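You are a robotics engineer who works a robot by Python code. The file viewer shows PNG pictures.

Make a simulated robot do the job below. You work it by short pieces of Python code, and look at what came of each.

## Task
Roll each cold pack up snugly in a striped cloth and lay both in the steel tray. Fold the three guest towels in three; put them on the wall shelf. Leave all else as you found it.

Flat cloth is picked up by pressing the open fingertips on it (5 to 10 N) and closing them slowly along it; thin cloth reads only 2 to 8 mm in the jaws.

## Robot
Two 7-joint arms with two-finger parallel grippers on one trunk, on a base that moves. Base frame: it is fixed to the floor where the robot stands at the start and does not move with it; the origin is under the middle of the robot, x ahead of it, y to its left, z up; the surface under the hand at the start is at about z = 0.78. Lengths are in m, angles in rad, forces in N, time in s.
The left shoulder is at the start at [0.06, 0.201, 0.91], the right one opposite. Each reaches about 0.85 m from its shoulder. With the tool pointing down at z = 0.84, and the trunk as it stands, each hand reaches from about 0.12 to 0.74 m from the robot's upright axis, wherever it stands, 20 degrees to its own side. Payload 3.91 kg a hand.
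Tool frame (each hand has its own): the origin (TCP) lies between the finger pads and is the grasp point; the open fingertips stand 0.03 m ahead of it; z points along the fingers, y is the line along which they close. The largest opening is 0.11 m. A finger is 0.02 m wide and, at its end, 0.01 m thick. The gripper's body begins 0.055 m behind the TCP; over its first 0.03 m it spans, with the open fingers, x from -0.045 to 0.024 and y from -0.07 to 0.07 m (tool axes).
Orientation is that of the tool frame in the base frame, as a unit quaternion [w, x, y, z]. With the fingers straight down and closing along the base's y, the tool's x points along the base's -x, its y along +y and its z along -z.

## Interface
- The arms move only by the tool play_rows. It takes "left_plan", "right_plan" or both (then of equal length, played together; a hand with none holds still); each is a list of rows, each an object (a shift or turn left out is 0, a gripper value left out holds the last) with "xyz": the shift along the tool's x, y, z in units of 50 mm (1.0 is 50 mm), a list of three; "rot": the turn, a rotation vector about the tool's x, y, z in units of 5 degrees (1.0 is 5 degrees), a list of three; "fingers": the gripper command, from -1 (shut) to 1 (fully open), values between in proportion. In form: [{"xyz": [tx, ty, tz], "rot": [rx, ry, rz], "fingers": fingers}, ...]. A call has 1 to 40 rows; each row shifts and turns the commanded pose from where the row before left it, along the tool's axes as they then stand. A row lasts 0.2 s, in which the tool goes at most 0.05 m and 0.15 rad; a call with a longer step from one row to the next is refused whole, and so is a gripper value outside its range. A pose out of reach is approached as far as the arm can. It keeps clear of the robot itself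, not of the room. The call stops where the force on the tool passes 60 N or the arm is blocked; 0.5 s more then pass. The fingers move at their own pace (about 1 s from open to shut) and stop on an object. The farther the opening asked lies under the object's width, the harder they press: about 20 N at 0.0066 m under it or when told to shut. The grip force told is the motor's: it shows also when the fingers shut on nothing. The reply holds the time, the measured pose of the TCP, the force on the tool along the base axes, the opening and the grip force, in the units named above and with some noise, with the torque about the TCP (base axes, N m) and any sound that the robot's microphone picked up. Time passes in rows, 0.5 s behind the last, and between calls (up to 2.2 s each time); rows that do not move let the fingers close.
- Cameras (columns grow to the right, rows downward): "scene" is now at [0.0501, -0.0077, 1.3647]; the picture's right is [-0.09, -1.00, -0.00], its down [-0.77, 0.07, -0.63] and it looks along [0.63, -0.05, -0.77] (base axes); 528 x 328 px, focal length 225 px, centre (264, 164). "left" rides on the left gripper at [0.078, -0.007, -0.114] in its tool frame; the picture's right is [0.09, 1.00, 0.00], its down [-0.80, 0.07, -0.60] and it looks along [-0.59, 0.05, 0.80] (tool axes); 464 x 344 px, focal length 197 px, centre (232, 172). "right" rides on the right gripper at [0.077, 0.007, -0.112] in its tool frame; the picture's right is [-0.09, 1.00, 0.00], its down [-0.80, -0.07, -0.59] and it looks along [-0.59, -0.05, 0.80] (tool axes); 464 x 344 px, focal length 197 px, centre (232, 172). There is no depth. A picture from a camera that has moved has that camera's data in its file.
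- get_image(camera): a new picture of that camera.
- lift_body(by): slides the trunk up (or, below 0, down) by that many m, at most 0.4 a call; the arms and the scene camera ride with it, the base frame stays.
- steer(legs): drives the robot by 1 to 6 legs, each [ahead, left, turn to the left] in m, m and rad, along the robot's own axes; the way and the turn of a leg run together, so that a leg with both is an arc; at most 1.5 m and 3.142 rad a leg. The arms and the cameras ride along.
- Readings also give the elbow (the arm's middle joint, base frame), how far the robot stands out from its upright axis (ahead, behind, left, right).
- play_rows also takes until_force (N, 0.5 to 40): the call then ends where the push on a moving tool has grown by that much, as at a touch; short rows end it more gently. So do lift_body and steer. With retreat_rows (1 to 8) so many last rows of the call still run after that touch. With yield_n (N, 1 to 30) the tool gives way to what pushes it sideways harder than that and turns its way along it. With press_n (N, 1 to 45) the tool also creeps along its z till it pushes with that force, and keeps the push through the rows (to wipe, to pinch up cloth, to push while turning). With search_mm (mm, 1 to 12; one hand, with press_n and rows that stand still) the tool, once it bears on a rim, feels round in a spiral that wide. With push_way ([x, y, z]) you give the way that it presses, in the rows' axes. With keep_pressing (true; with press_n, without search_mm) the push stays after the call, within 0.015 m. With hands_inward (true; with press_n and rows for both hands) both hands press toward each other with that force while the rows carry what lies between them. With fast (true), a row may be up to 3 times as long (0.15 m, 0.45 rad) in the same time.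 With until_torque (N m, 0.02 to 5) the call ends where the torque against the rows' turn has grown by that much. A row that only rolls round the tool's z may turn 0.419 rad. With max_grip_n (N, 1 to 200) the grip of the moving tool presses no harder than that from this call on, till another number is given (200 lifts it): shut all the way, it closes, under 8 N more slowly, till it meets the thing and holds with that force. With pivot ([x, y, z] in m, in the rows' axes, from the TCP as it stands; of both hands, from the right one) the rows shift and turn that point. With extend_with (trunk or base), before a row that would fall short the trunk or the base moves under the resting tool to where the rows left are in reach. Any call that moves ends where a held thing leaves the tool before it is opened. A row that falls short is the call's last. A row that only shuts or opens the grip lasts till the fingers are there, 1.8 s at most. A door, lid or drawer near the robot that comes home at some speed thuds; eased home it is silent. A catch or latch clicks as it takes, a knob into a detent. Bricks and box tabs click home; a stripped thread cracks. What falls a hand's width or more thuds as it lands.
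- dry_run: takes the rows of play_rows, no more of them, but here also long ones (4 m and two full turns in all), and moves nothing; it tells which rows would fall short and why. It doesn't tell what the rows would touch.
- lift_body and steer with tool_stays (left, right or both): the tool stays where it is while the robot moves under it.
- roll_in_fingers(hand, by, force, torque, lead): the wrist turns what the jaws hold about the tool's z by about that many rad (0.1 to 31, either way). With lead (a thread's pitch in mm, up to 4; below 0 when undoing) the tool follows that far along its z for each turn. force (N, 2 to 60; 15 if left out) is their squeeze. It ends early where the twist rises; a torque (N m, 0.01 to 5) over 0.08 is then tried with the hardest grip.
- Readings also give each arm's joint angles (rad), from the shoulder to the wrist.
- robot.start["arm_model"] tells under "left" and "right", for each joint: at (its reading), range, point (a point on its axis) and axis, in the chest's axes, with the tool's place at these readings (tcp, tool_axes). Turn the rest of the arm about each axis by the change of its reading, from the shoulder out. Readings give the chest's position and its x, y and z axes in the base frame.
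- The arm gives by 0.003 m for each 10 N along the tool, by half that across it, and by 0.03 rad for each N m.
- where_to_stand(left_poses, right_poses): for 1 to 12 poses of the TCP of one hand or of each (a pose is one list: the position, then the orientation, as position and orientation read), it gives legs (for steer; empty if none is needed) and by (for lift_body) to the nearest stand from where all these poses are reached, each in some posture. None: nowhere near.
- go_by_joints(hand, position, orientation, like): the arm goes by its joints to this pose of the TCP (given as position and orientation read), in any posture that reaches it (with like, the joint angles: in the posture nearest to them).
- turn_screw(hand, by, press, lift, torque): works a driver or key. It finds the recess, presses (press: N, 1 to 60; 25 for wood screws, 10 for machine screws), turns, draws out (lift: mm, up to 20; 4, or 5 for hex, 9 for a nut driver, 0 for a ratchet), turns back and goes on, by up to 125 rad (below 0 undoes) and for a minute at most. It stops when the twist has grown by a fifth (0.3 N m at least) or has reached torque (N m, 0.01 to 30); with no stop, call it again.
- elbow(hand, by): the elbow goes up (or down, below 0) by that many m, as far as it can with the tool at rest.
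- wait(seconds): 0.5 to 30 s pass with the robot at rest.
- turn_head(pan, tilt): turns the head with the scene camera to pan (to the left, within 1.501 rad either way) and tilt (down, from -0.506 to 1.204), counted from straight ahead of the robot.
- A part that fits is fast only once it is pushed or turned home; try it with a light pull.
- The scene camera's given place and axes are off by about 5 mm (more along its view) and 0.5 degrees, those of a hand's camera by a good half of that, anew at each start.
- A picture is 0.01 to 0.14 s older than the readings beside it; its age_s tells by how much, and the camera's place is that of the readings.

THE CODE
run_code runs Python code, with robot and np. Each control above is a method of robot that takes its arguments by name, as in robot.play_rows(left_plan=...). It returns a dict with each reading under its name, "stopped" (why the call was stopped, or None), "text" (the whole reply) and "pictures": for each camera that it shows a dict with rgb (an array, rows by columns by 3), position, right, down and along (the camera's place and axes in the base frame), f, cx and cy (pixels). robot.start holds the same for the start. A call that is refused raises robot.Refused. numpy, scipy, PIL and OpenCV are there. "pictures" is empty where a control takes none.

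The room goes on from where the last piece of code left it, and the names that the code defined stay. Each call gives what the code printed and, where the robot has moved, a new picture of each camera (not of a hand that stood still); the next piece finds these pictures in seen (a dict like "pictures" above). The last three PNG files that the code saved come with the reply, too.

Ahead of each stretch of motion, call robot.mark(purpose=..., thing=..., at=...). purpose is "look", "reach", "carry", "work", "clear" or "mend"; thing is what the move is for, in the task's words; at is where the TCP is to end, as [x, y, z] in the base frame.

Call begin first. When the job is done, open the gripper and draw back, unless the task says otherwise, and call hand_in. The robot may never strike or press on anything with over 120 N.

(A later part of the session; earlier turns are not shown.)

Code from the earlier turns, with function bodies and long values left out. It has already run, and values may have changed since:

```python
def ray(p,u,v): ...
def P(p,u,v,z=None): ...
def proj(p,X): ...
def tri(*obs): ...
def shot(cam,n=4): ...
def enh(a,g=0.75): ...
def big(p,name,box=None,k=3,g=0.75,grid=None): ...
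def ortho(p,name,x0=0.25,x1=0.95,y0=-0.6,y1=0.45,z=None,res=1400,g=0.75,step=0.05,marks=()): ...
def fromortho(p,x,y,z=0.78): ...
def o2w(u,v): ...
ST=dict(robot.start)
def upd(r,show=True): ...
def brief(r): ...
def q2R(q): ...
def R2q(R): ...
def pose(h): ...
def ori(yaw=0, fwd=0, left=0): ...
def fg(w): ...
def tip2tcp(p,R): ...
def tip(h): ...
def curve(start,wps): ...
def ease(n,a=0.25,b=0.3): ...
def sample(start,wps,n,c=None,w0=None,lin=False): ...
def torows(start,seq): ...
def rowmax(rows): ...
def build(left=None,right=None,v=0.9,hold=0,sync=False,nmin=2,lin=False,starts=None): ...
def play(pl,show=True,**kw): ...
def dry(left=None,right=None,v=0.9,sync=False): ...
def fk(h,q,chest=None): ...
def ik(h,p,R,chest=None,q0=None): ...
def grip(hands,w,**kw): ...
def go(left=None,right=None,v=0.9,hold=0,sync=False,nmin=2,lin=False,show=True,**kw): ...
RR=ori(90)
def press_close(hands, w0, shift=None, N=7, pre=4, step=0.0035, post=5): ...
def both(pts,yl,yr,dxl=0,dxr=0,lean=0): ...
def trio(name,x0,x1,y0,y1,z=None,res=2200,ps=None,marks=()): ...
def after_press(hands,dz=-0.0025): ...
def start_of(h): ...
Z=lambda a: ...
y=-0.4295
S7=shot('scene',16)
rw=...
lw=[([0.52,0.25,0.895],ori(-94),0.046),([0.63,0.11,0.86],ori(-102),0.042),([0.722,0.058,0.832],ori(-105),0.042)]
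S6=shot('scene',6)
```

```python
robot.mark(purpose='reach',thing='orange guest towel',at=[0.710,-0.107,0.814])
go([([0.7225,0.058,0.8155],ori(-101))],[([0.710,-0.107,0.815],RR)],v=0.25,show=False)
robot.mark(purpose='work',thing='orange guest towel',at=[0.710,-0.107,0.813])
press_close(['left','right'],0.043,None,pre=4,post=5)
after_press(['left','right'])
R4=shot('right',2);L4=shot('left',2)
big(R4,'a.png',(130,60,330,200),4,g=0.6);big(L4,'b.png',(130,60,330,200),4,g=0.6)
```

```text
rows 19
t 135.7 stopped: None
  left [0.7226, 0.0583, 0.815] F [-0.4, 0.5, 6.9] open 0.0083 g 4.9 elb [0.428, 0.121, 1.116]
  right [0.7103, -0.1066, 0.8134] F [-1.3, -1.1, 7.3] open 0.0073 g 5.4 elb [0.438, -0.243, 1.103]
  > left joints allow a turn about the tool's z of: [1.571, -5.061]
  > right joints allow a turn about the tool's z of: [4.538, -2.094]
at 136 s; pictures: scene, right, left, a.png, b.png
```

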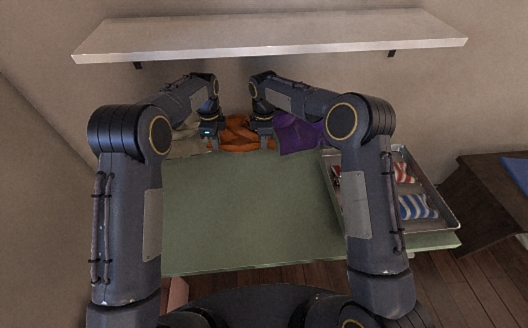

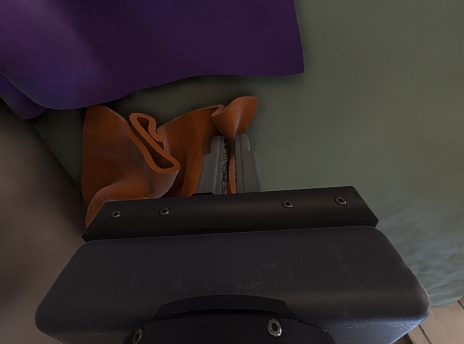

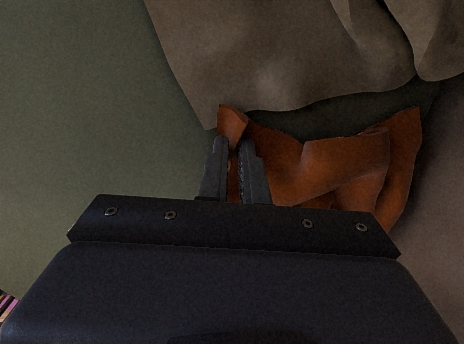

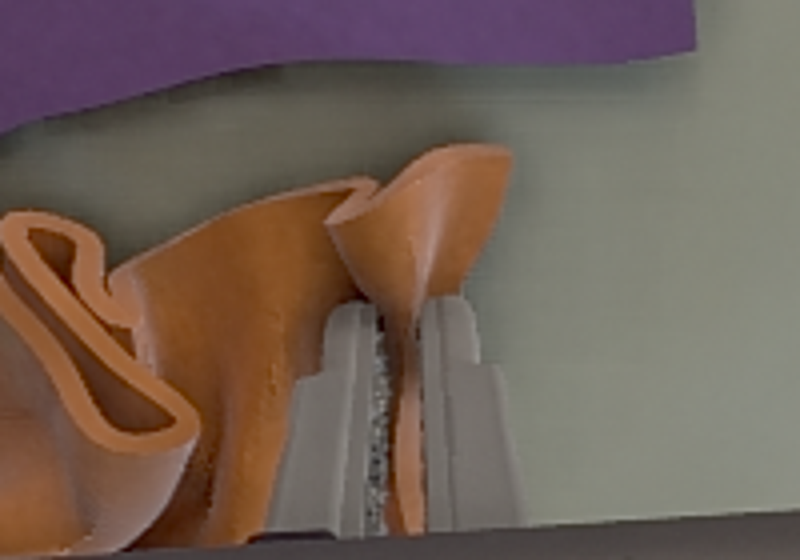

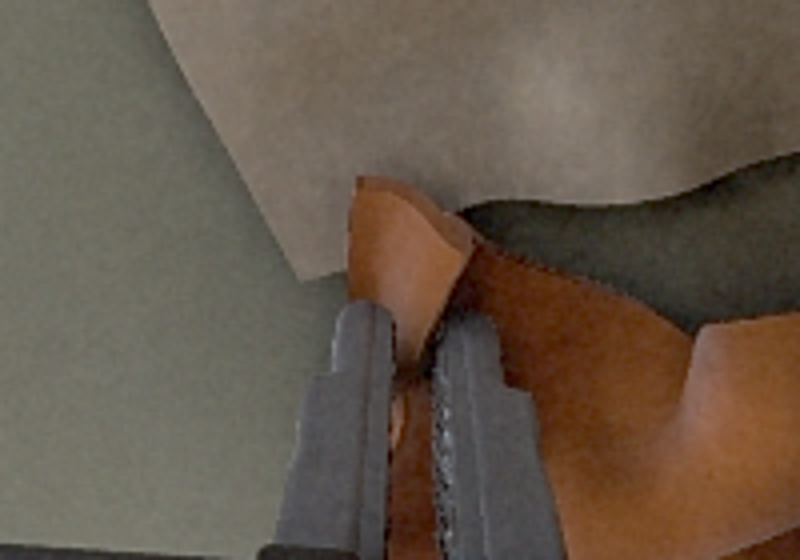

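```python
YL,YR=0.040,-0.1245
for x,z,t in [(0.38,1.13,0),(0.38,1.13,15),(0.42,1.13,20),(0.42,1.15,35),(0.40,1.13,30)]:
    l,r=both([(x,z,t)],YL,YR)
    for h,w in(('left',l[0]),('right',r[0])):
        q,e,pts=ik(h,w[0],w[1]); print((x,z,t),h,q.round(2),round(e,4),pts[3].round(2),pts[5].round(2))
l1=[(tip2tcp([0.70,0.056,0.812],ori(-98,3)),ori(-98,3))]; r1=[(tip2tcp([0.69,-0.108,0.812],ori(90,3)),ori(90,3))]
l2,r2=both([(0.61,0.87,10),(0.50,0.99,15),(0.41,1.13,15)],YL,YR)
dry(l1+l2,r1+r2,sync=True)
```

```text
(0.38, 1.13, 0) left [-1.95  0.29 -1.42  1.31 -0.02  1.96 -1.07] 0.0019 [0.13 0.18 1.24] [0.38 0.04 1.36]
(0.38, 1.13, 0) right [-1.81  0.23 -1.16  1.29 -0.07  1.96 -0.96] 0.0017 [ 0.14 -0.29  1.24] [ 0.38 -0.13  1.36]
(0.38, 1.13, 15) left [-0.82 -0.02  0.2   1.45 -0.42  1.85 -0.68] 0.0 [0.16 0.27 1.23] [0.32 0.04 1.36]
(0.38, 1.13, 15) right [-0.61  0.01  0.44  1.43 -0.42  1.85 -0.65] 0.0 [ 0.17 -0.36  1.23] [ 0.32 -0.12  1.36]
(0.42, 1.13, 20) left [-0.82  0.01  0.15  1.44 -0.49  1.75 -0.74] 0.0 [0.16 0.27 1.23] [0.34 0.04 1.35]
(0.42, 1.13, 20) right [-0.6   0.04  0.4   1.43 -0.5   1.75 -0.7 ] 0.0 [ 0.17 -0.36  1.23] [ 0.34 -0.12  1.35]
(0.42, 1.15, 35) left [-0.79 -0.09  0.3   1.55 -0.67  1.63 -0.65] 0.0 [0.14 0.29 1.22] [0.29 0.04 1.34]
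(0.42, 1.15, 35) right [-0.61 -0.06  0.5   1.54 -0.66  1.63 -0.63] 0.0 [ 0.15 -0.38  1.22] [ 0.29 -0.12  1.34]
(0.4, 1.13, 30) left [-0.77 -0.1   0.31  1.59 -0.59  1.66 -0.63] 0.0 [0.14 0.29 1.22] [0.28 0.04 1.33]
(0.4, 1.13, 30) right [-0.6  -0.07  0.5   1.58 -0.58  1.66 -0.61] 0.0 [ 0.14 -0.38  1.22] [ 0.28 -0.12  1.33]
dry 14 every row is in reach
at 136 s; pictures: scene
```

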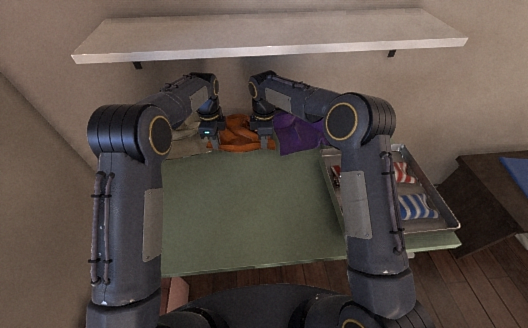

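```python
robot.mark(purpose='work',thing='orange guest towel',at=list(r2[-1][0]))
go(l1+l2,r1+r2,sync=True,v=0.7)
R6=shot('right',4);L6=shot('left',4);S6=shot('scene',6)
big(S6,'a.png',(130,60,400,300),5,g=0.6,grid=20)
```

```text
rows 18
t 139.9 stopped: None
  left [0.4032, 0.0417, 1.1594] F [0.1, -0.1, 0.6] open 0.0046 g 20.2 elb [0.167, 0.259, 1.23]
  right [0.404, -0.1232, 1.1607] F [-0.2, -0.4, -0.6] open 0.006 g 3.4 elb [0.182, -0.351, 1.232]
  > left joints allow a turn about the tool's z of: [2.094, -3.665]
  > right joints allow a turn about the tool's z of: [3.665, -2.269]
at 142 s; pictures: scene, right, left, a.png
```

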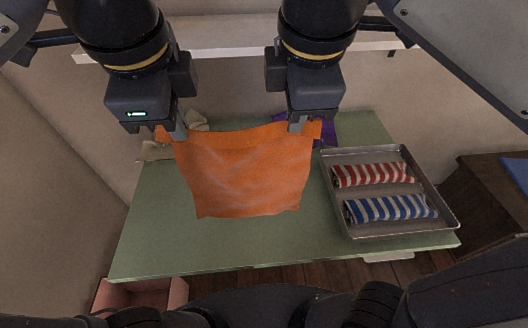

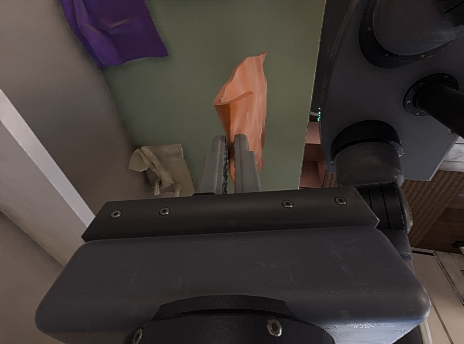

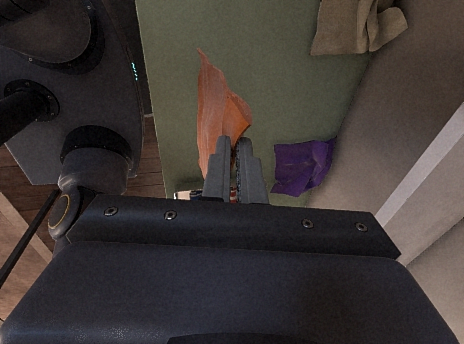

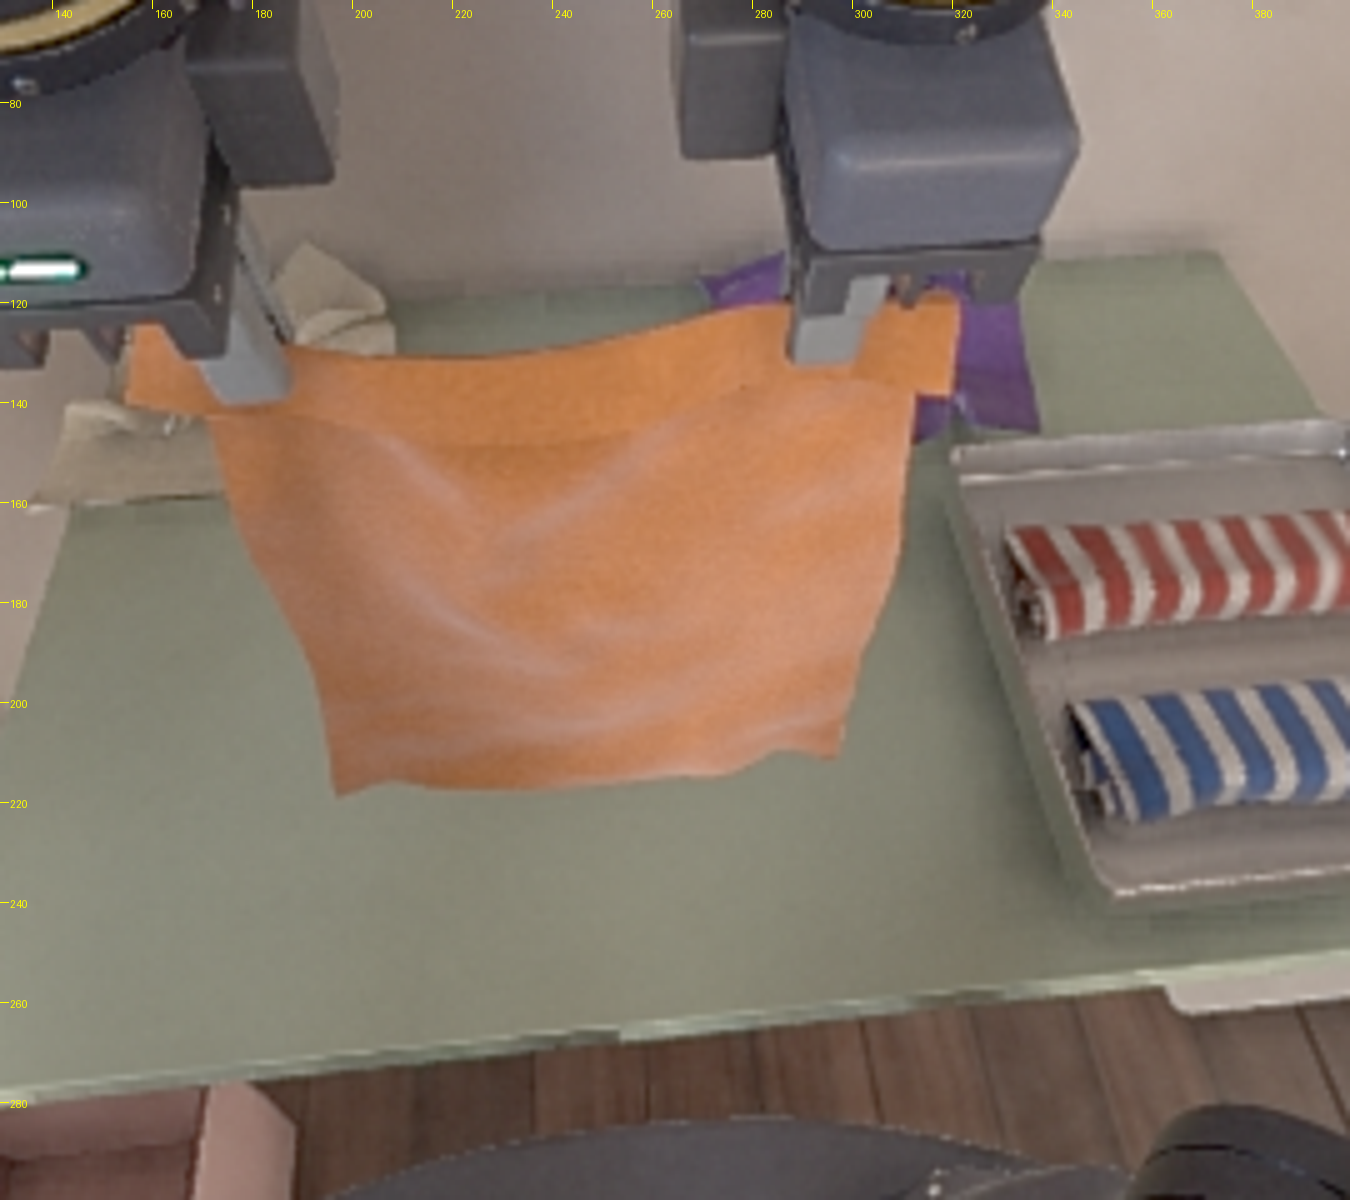

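```python
print(tri((S6,196.7,218.5),(L6,198.5,48)))
print(tri((S6,297,210.5),(R6,266,54)))
print(tip('left'),tip('right'))
big(R6,'a.png',(170,30,320,200),6,g=0.6,grid=20);big(L6,'b.png',(150,30,300,200),6,g=0.6,grid=20)
```

```text
(array([0.41572633, 0.0850902 , 0.84756954]), [array([ 1.1, -1. ]), array([-1.3, -1.7])])
(array([ 0.41402128, -0.15922148,  0.85205421]), [array([-1.7, -1.1]), array([ 1.8, -2.7])])
[0.41077318 0.04162125 1.13037172] [ 0.41153208 -0.12334235  1.13166128]
at 142 s; pictures: a.png, b.png
```

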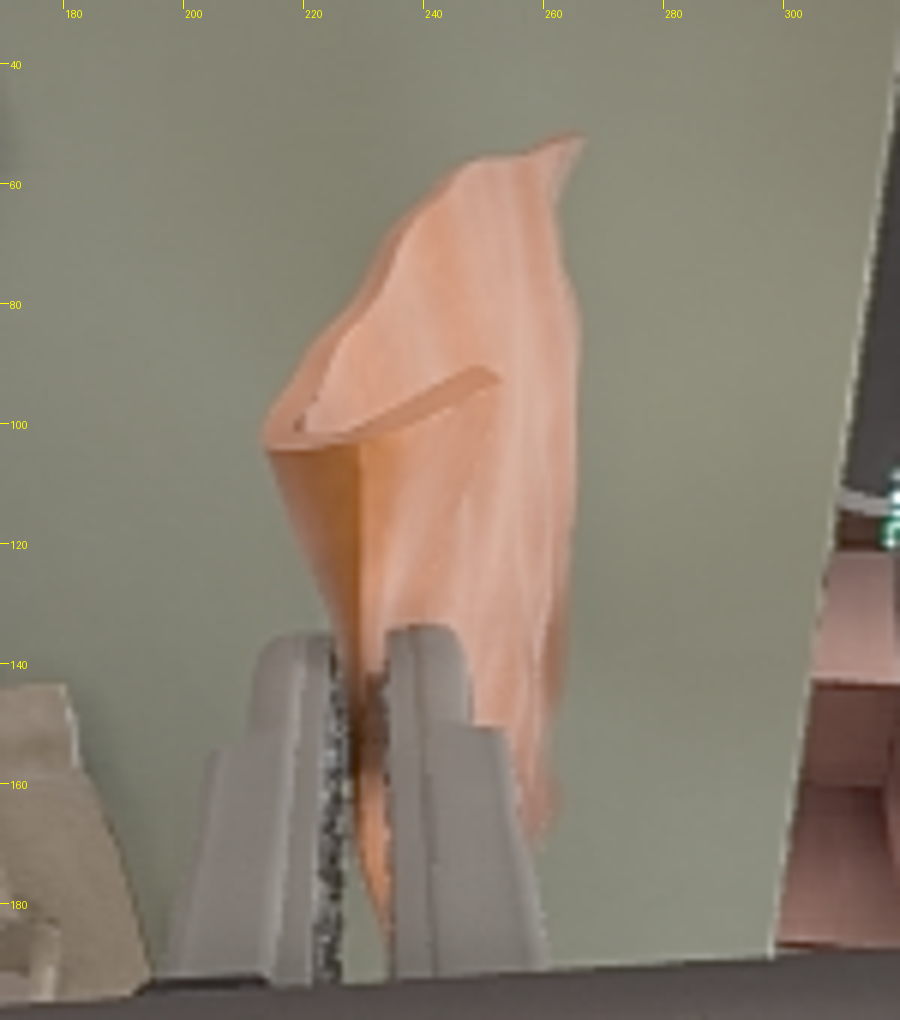

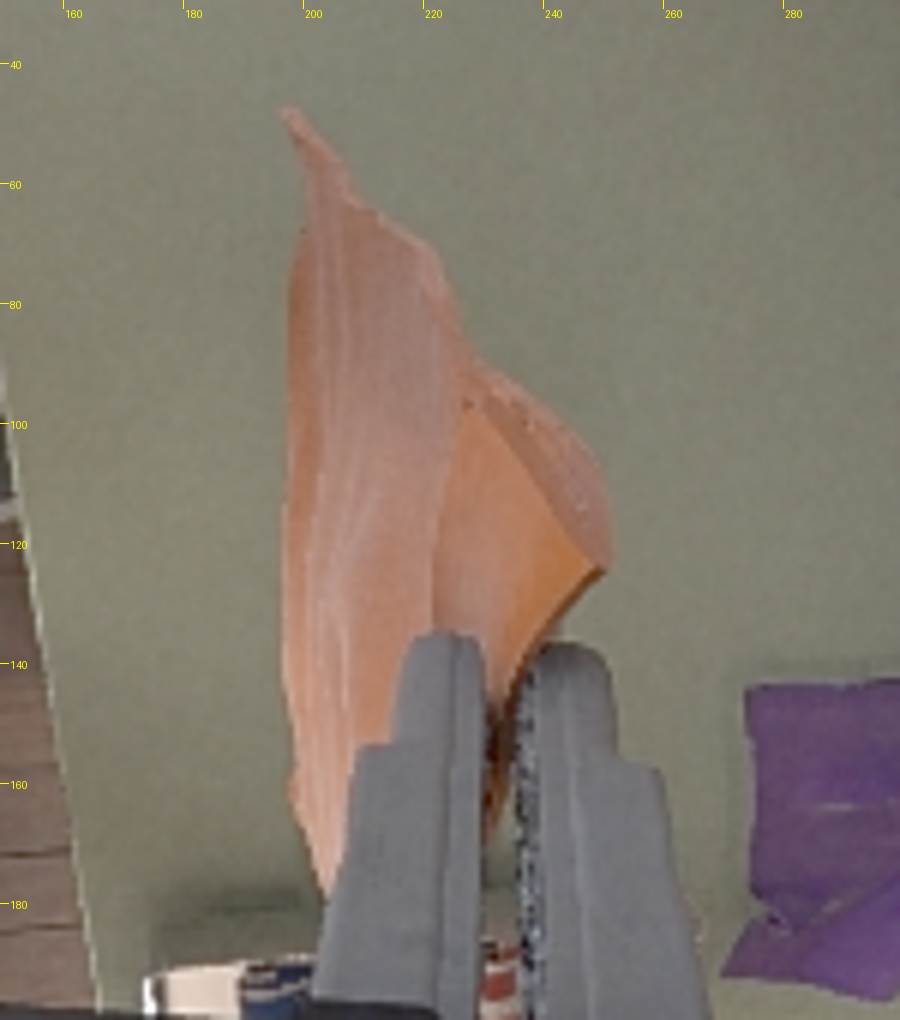

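```python
YL,YR=0.0415,-0.1245
a=[(0.375,1.105,14),(0.352,1.078,12)]
b=[(0.372,1.052,11),(0.43,0.998,9),(0.50,0.930,7),(0.567,0.866,5)]
la,ra=both(a,YL,YR);lb,rb=both(b,YL,YR)
dry(la+lb,ra+rb,sync=True)
robot.mark(purpose='work',thing='orange guest towel',at=list(rb[-1][0]))
go(la,ra,sync=True,v=0.35,show=False)
go(lb,rb,sync=True,v=0.45)
R6=shot('right',4);L6=shot('left',4);S6=shot('scene',6)
trio('a.png',0.31,0.62,-0.21,0.12,z=0.784,res=2000,marks=[tip('left'),tip('right')])
```

```text
dry 12 every row is in reach
rows 18
t 148.2 stopped: None
  left [0.5648, 0.0398, 0.8956] F [0.2, 0.0, 0.7] open 0.0046 g 20.4 elb [0.282, 0.151, 1.226]
  right [0.5641, -0.1262, 0.8942] F [-0.3, -0.4, 0.1] open 0.006 g 3.1 elb [0.31, -0.298, 1.21]
  > left joints allow a turn about the tool's z of: [2.094, -5.061]
  > right joints allow a turn about the tool's z of: [5.061, -2.269]
at 148 s; pictures: scene, right, left, a.png
```

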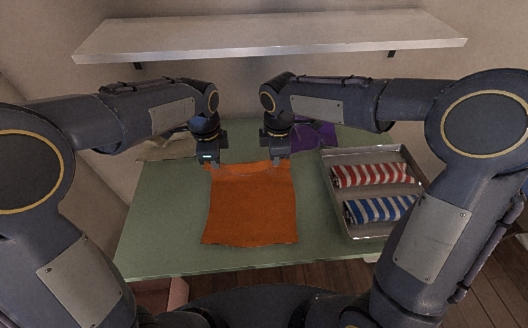

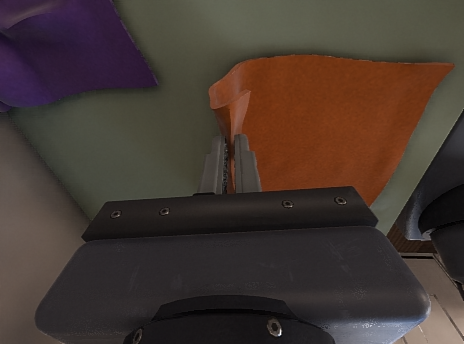

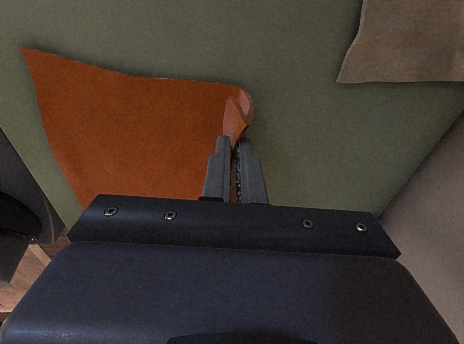

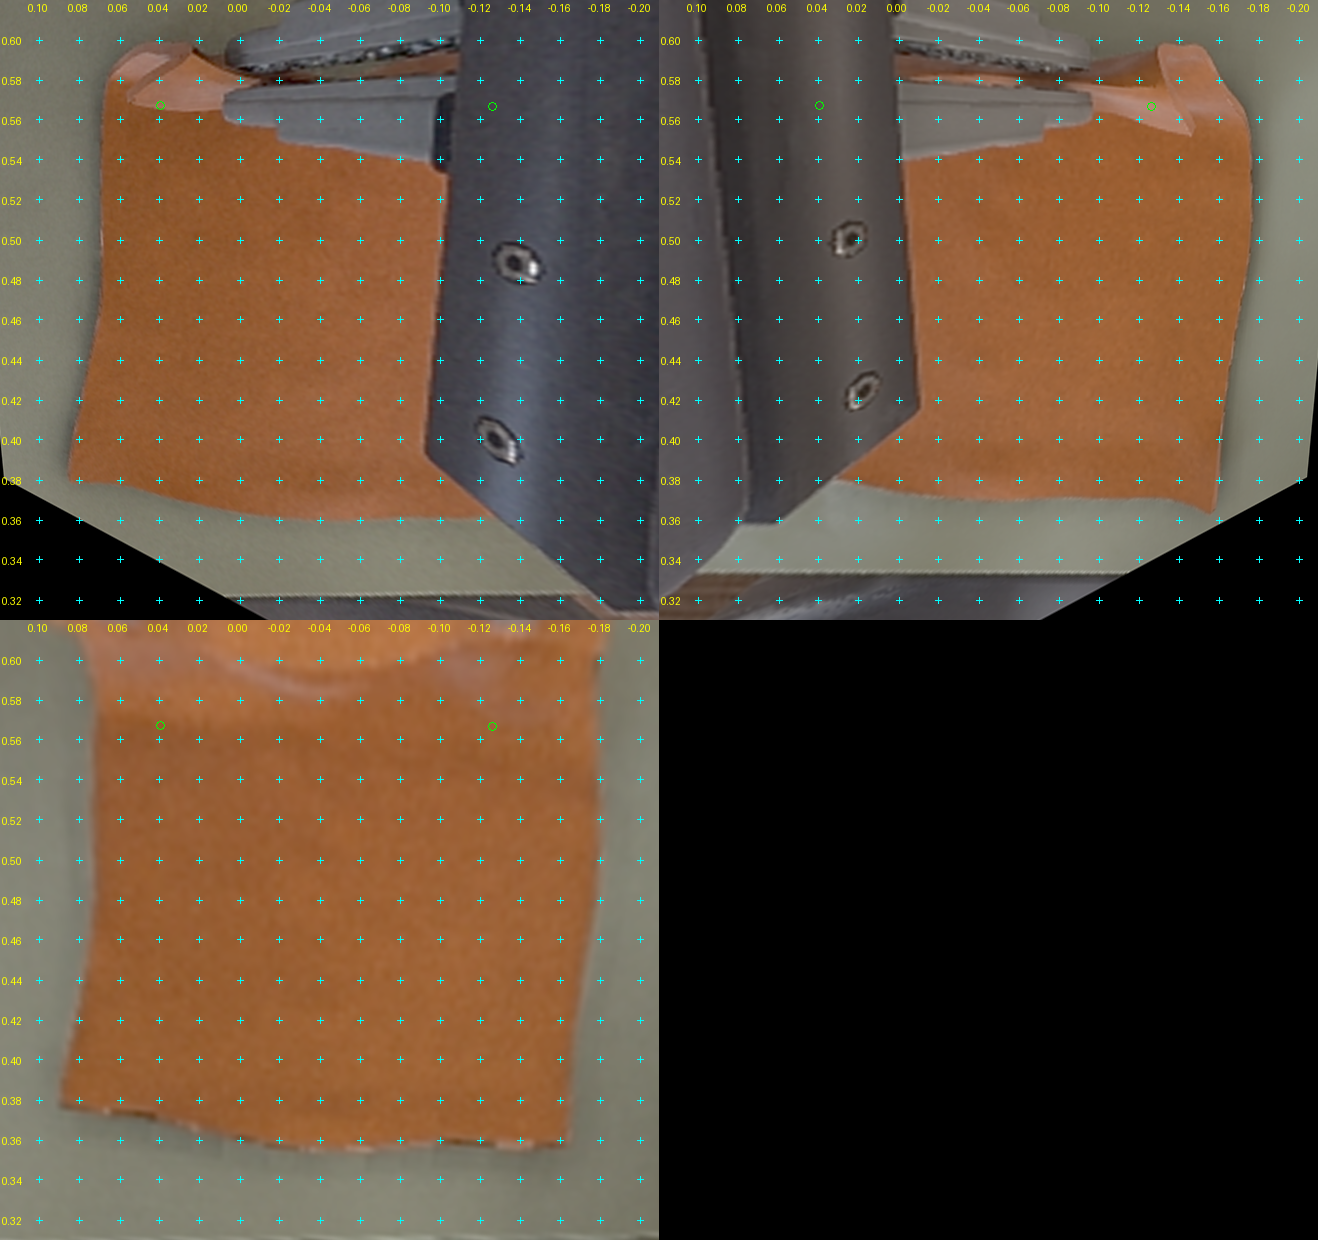

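```python
YL,YR=0.036,-0.129
pts=[(0.555,0.842,3),(0.534,0.812,1),(0.519,0.7885,0)]
lw,rw=both(pts,YL,YR,0.003,-0.002)
robot.mark(purpose='work',thing='orange guest towel',at=list(rw[-1][0]))
go(lw,rw,sync=True,v=0.35)
R4=shot('right',2);L4=shot('left',2)
big(R4,'a.png',(100,40,380,210),4,g=0.6);big(L4,'b.png',(100,40,380,210),4,g=0.6)
```

```text
rows 7
t 150.2 stopped: None
  left [0.5218, 0.0368, 0.8191] F [0.8, -0.3, 4.0] open 0.0045 g 19.7 elb [0.297, 0.135, 1.219]
  right [0.5165, -0.1283, 0.8198] F [-1.5, 0.4, 3.4] open 0.0064 g 3.9 elb [0.321, -0.297, 1.204]
  > left joints allow a turn about the tool's z of: [2.618, -5.236]
  > right joints allow a turn about the tool's z of: [5.236, -2.618]
at 150 s; pictures: scene, right, left, a.png, b.png
```

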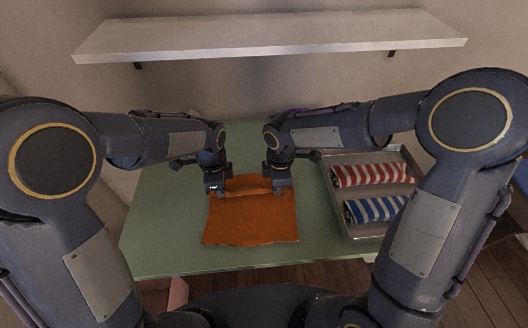

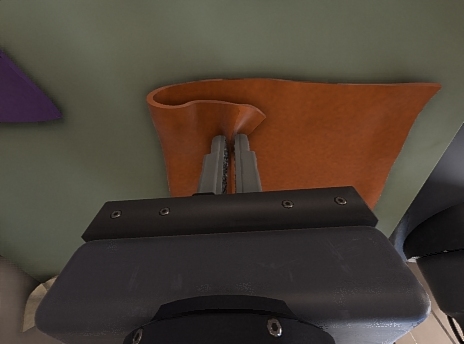

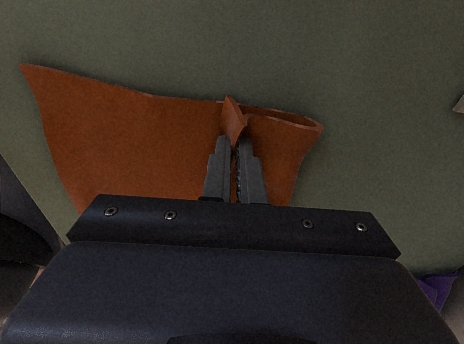

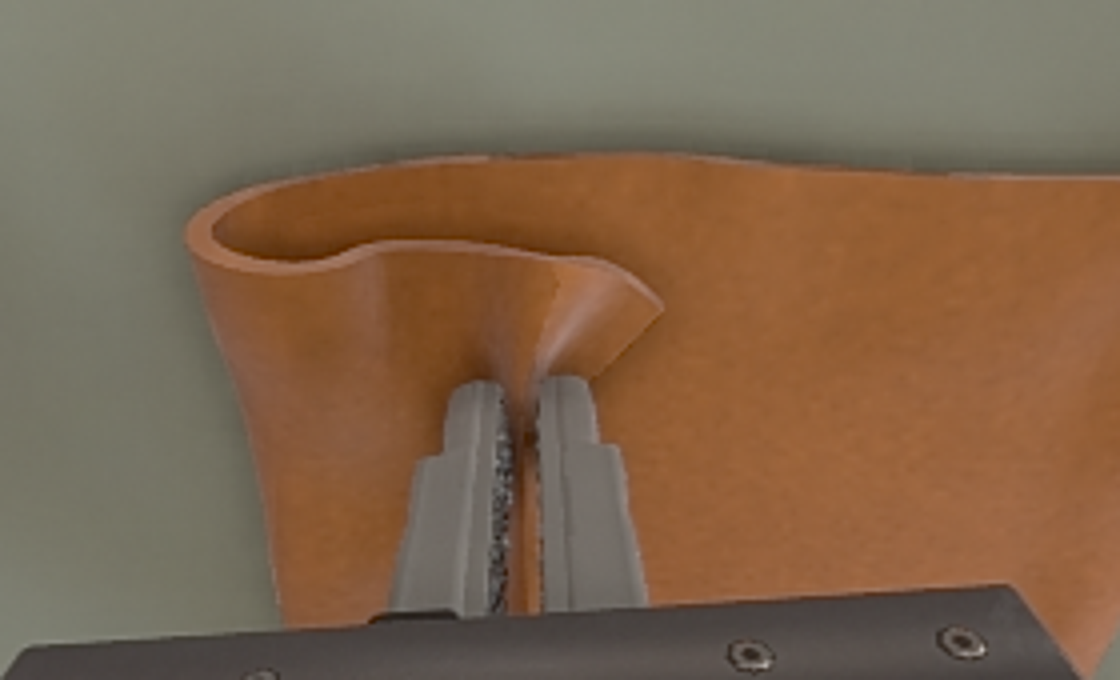

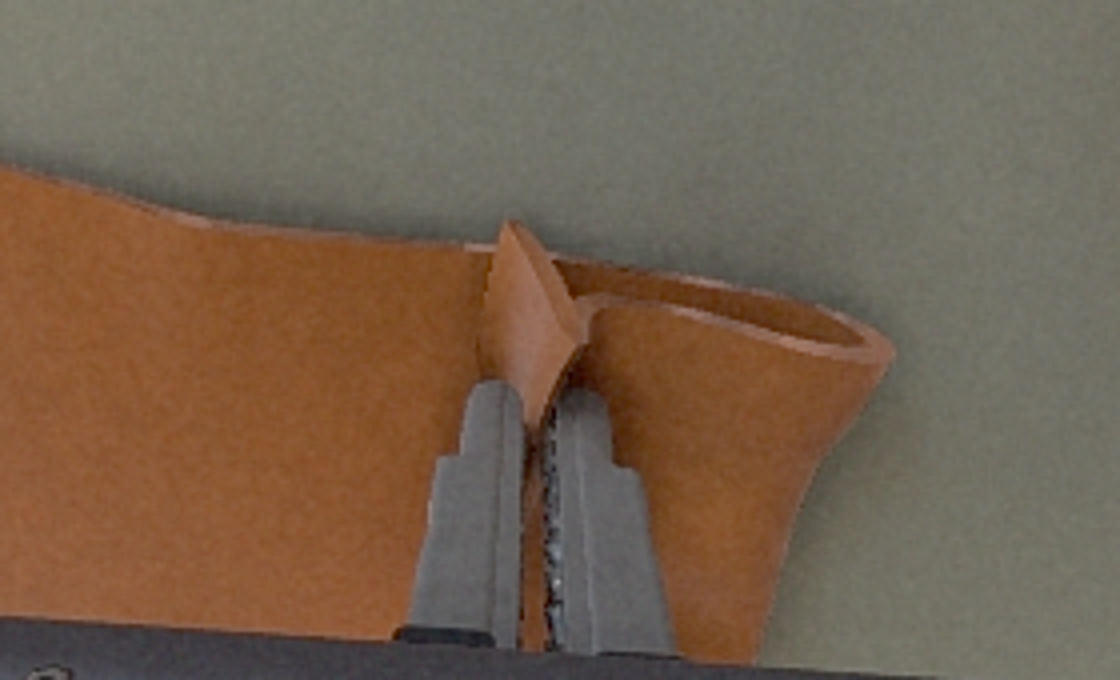

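```python
robot.mark(purpose='clear',thing='orange guest towel',at=[0.50,-0.129,0.83])
lw,rw=both([(0.502,0.7893,0,0.040)],YL,YR,0.003,-0.002)
go(lw,rw,nmin=5,hold=1,lin=True)
lw=both([(0.495,0.808,0),(0.44,0.815,0),(0.400,0.800,0,0.040)],YL,YR)[0]; rw=both([(0.492,0.808,0),(0.435,0.815,0),(0.390,0.800,0,0.040)],YL,YR)[1]
lw[-1]=(np.array([0.398,0.046,0.83]),ori(-98),0.04); rw[-1]=(np.array([0.389,-0.122,0.83]),RR,0.04)
robot.mark(purpose='reach',thing='orange guest towel',at=list(rw[-1][0]))
go(lw,rw,v=0.7,sync=True)
R6=shot('right',4);L6=shot('left',4);S6=shot('scene',6)
trio('a.png',0.33,0.62,-0.21,0.12,z=0.785,res=2000,marks=[tip('left'),tip('right')])
```

```text
rows 6
t 151.6 stopped: None
  left [0.5044, 0.0366, 0.8193] F [0.4, 0.4, 1.5] open 0.0401 g 0.3 elb [0.285, 0.141, 1.224]
  right [0.4997, -0.1288, 0.8204] F [0.4, -0.2, 0.8] open 0.0404 g 0.3 elb [0.311, -0.299, 1.209]
  > left joints allow a turn about the tool's z of: [2.618, -5.236]
  > right joints allow a turn about the tool's z of: [5.061, -2.793]
rows 6
t 153.3 stopped: None
  left [0.3979, 0.0463, 0.8303] F [0.3, -0.1, 0.5] open 0.04 g 0.1 elb [0.217, 0.196, 1.24]
  right [0.3889, -0.1214, 0.8298] F [0.3, -0.1, -0.1] open 0.0403 g 0.1 elb [0.245, -0.32, 1.23]
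  > left joints allow a turn about the tool's z of: [2.094, -4.189]
  > right joints allow a turn about the tool's z of: [4.538, -3.142]
at 153 s; pictures: scene, right, left, a.png
```

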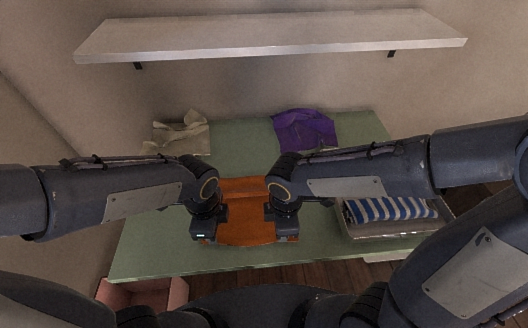

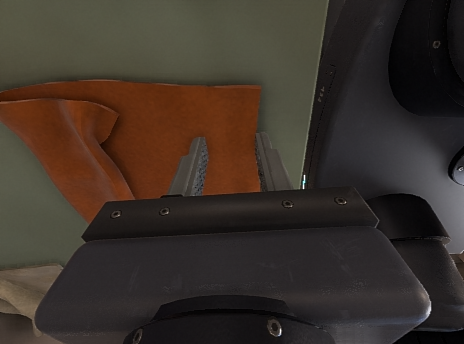

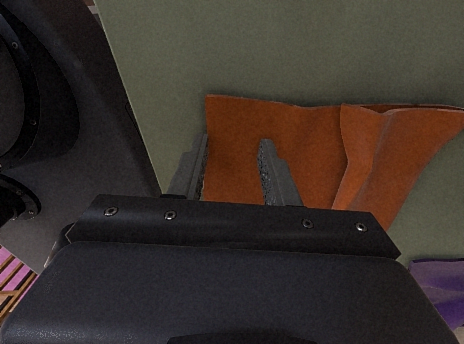

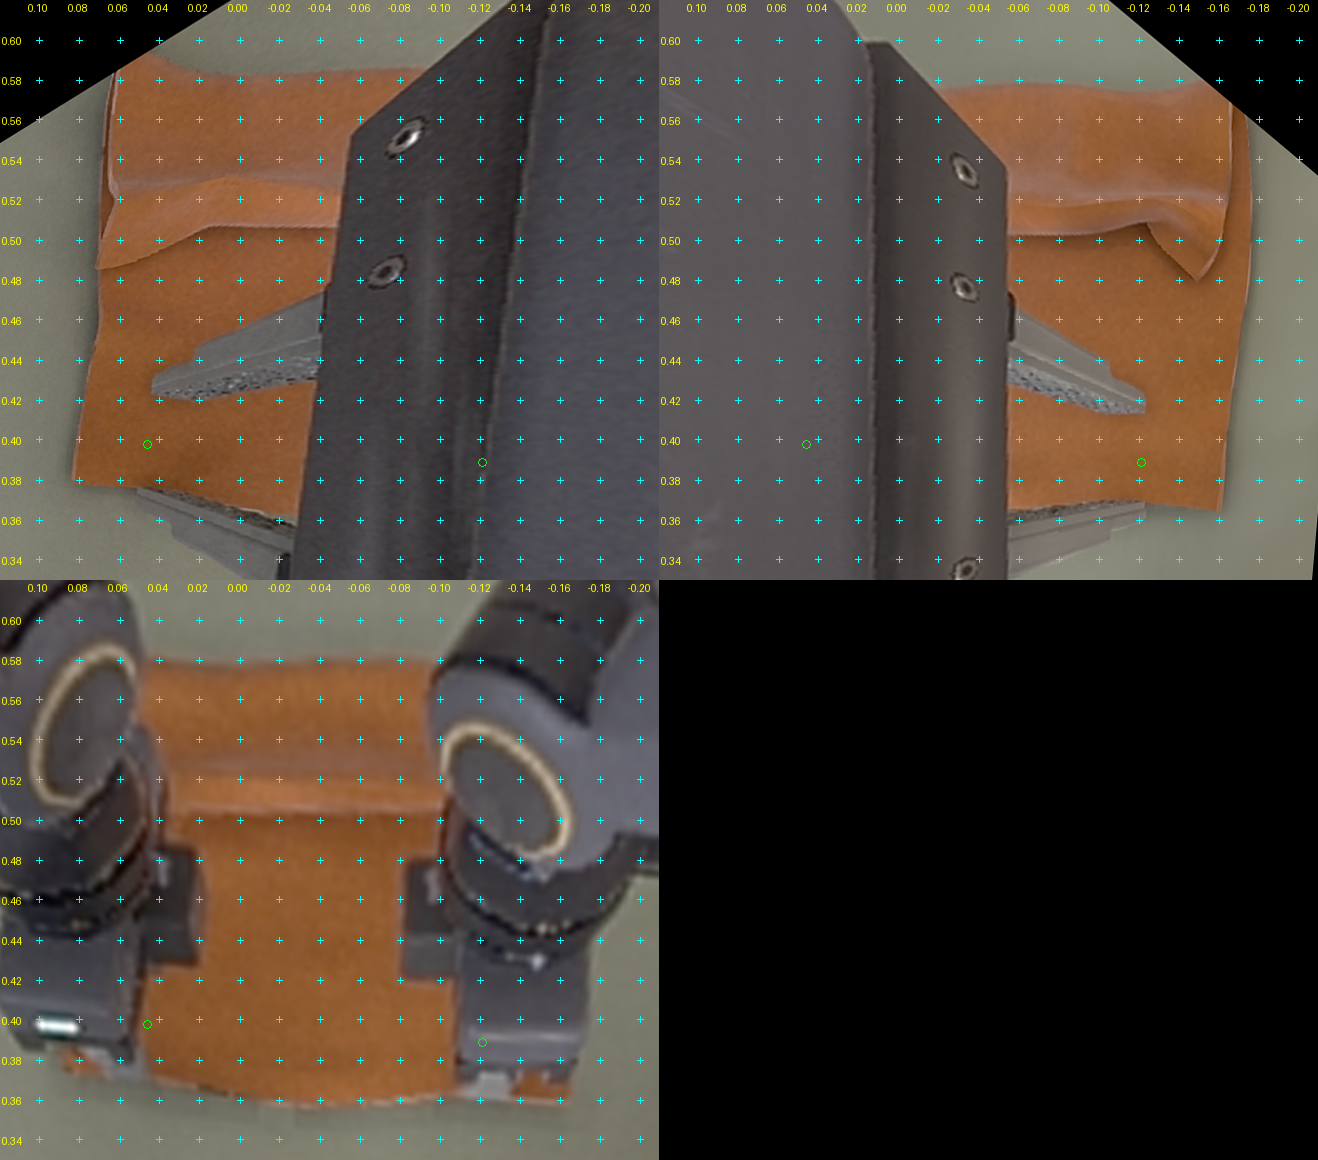

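```python
R6=shot('right',8);L6=shot('left',8)
big(R6,'a.png',(0,70,180,240),7,g=0.55);big(L6,'b.png',(300,80,464,250),7,g=0.55)
```

```text
at 153 s; pictures: a.png, b.png
```

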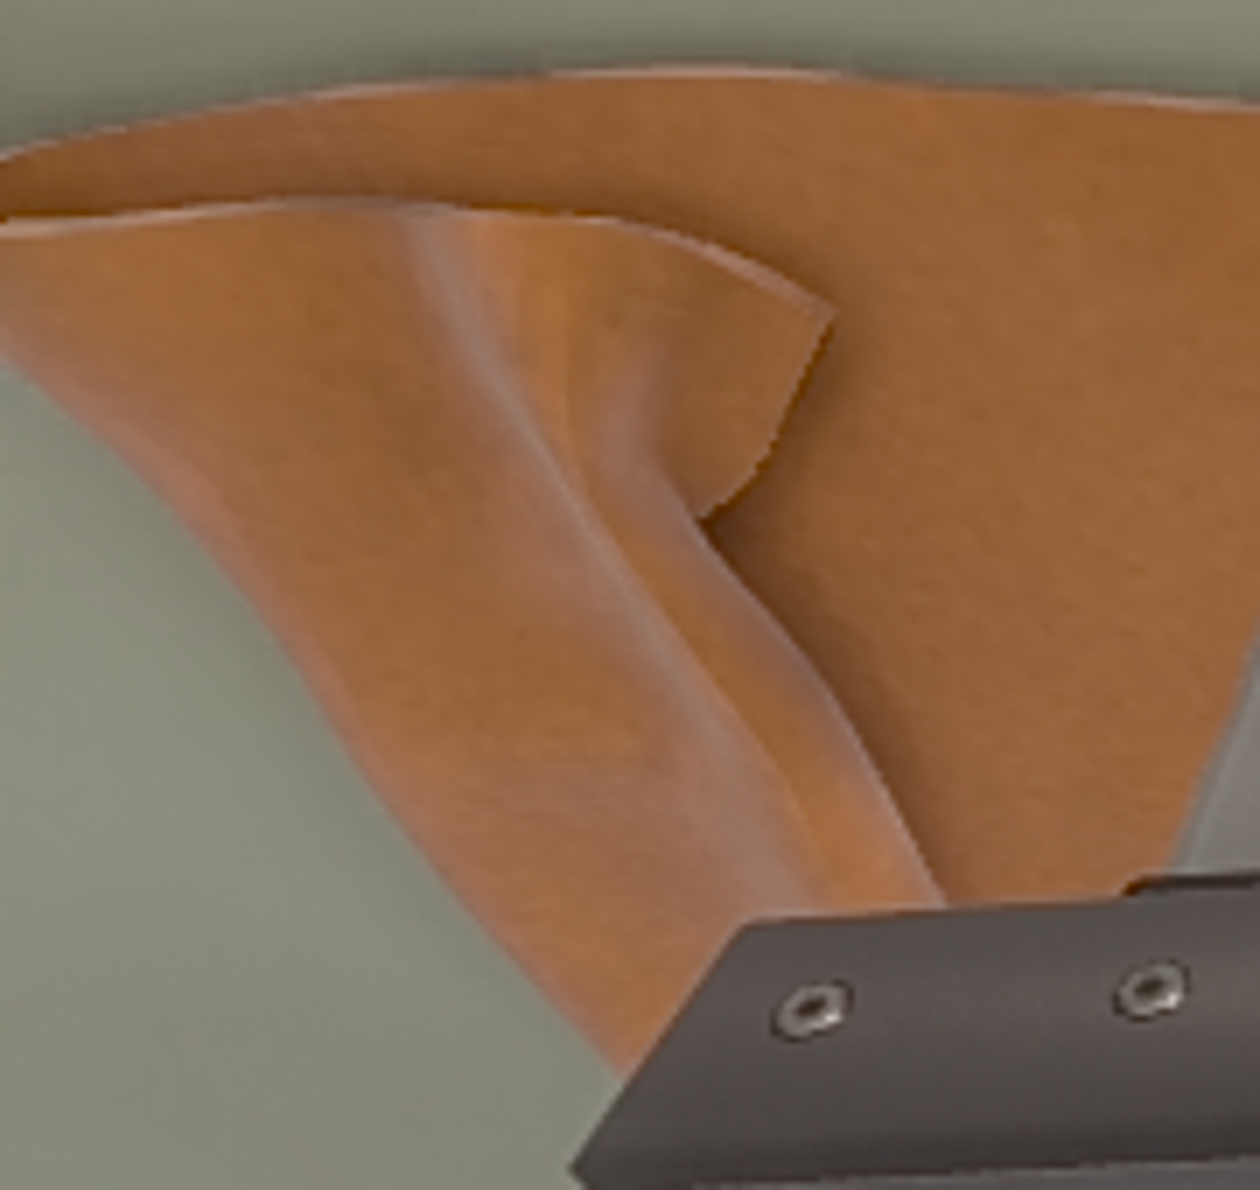

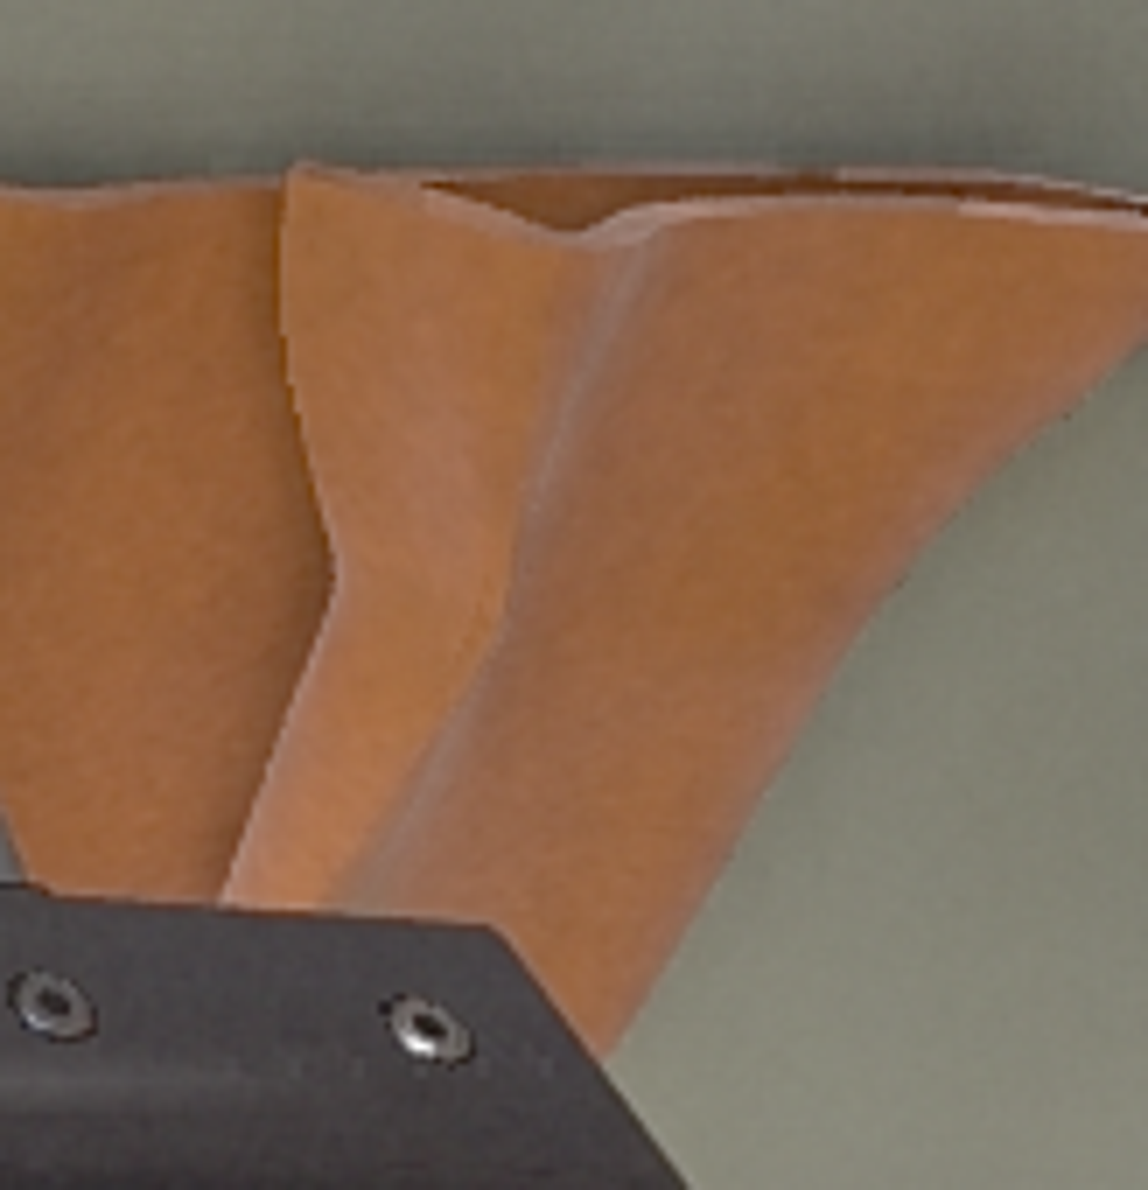

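```python
robot.mark(purpose='reach',thing='orange guest towel',at=[0.392,-0.122,0.814])
go([([0.401,0.046,0.8145],ori(-98),0.037)],[([0.3925,-0.122,0.8145],RR,0.037)],v=0.25,show=False)
robot.mark(purpose='work',thing='orange guest towel',at=[0.403,-0.122,0.813])
press_close(['left','right'],0.037,{'left':[0.011,0,0],'right':[0.011,0,0]},pre=3,post=4)
after_press(['left','right'])
R4=shot('right',2);L4=shot('left',2)
big(R4,'a.png',(60,60,330,200),4,g=0.6);big(L4,'b.png',(130,60,400,200),4,g=0.6)
```

```text
rows 16
t 157.7 stopped: None
  left [0.4115, 0.0459, 0.8141] F [-0.8, -0.1, 5.5] open 0.0045 g 19.5 elb [0.234, 0.181, 1.239]
  right [0.4023, -0.1212, 0.8134] F [-1.9, -0.3, 7.6] open 0.0044 g 19.4 elb [0.266, -0.31, 1.226]
  > left joints allow a turn about the tool's z of: [2.094, -5.411]
  > right joints allow a turn about the tool's z of: [4.538, -3.142]
at 158 s; pictures: scene, right, left, a.png, b.png
```

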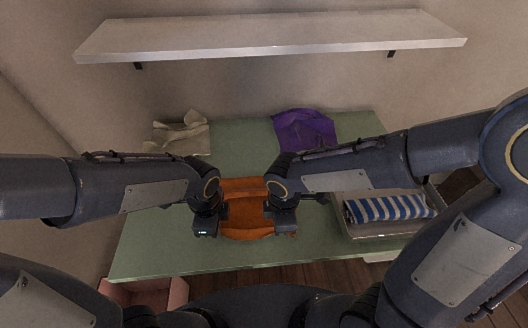

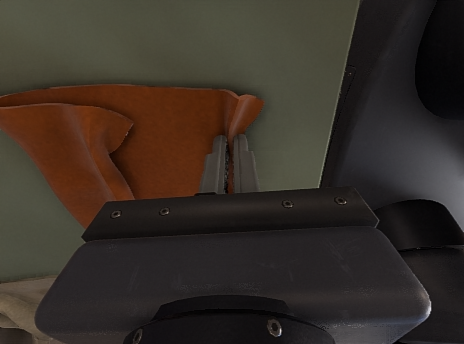

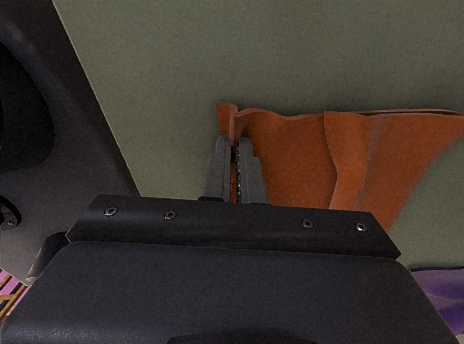

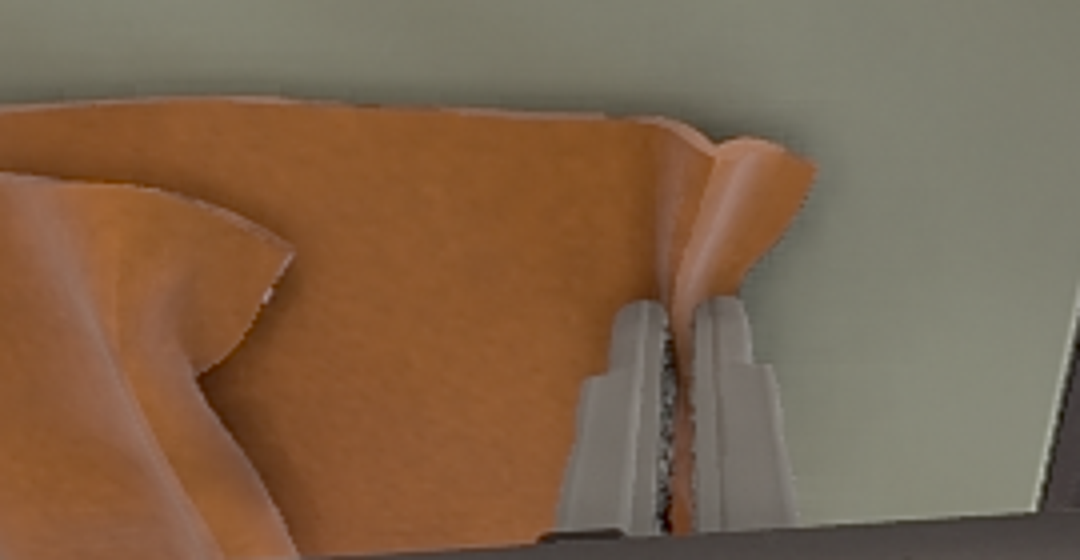

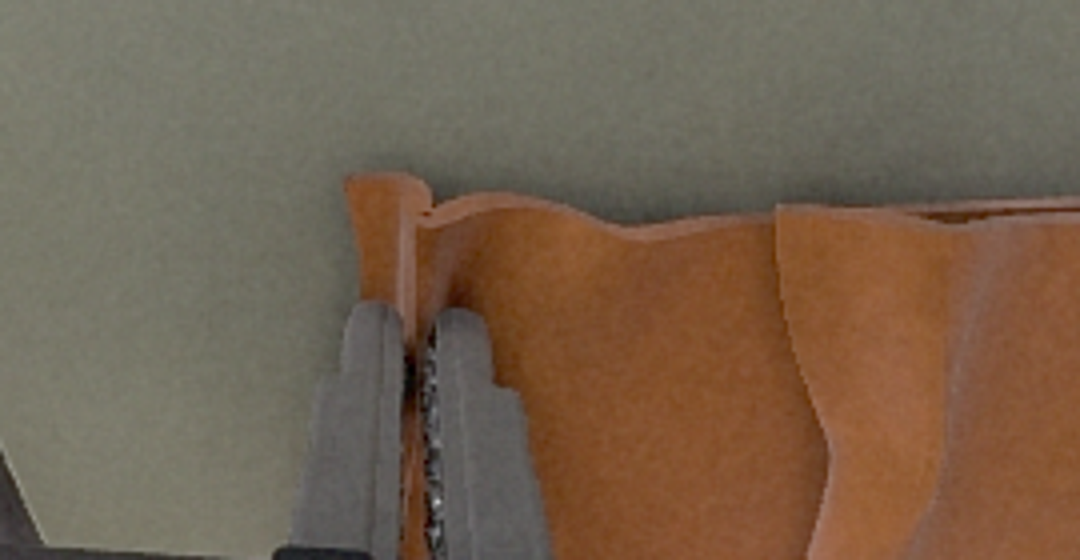

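```python
def both2(pts):
    # (xl,yl,xr,yr,z,fwd[,w])
    L=[];R_=[]
    for t in pts:
        Rl=ori(-90,t[5]);Rr=ori(90,t[5])
        L.append((tip2tcp([t[0],t[1],t[4]],Rl),Rl)+tuple(t[6:])); R_.append((tip2tcp([t[2],t[3],t[4]],Rr),Rr)+tuple(t[6:]))
    return L,R_
lw,rw=both2([(0.421,0.044,0.413,-0.123,0.814,-6),(0.447,0.041,0.441,-0.126,0.840,-18),(0.484,0.038,0.481,-0.129,0.847,-32),(0.514,0.035,0.513,-0.132,0.832,-44),(0.533,0.034,0.533,-0.133,0.809,-52)])
dry(lw,rw,sync=True)
robot.mark(purpose='work',thing='orange guest towel',at=list(rw[-1][0]))
go(lw,rw,v=0.6,sync=True)
R4=shot('right',4);L4=shot('left',4);S4=shot('scene',4)
big(R4,'a.png',(100,40,380,210),4,g=0.6);big(L4,'b.png',(100,40,380,210),4,g=0.6);big(S4,'c.png',(180,140,320,240),8,g=0.6)
```

```text
dry 10 every row is in reach
rows 15
t 161.1 stopped: None
  left [0.5578, 0.0345, 0.8281] F [-0.1, 0.1, -1.1] open 0.0042 g 20.0 elb [0.443, 0.099, 1.092]
  right [0.5577, -0.1337, 0.8283] F [0.0, -0.6, -0.1] open 0.0043 g 20.3 elb [0.456, -0.258, 1.0771]
  > left joints allow a turn about the tool's z of: [1.92, -4.363]
  > right joints allow a turn about the tool's z of: [4.363, -1.92]
at 161 s; pictures: scene, right, left, a.png, b.png, c.png
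```

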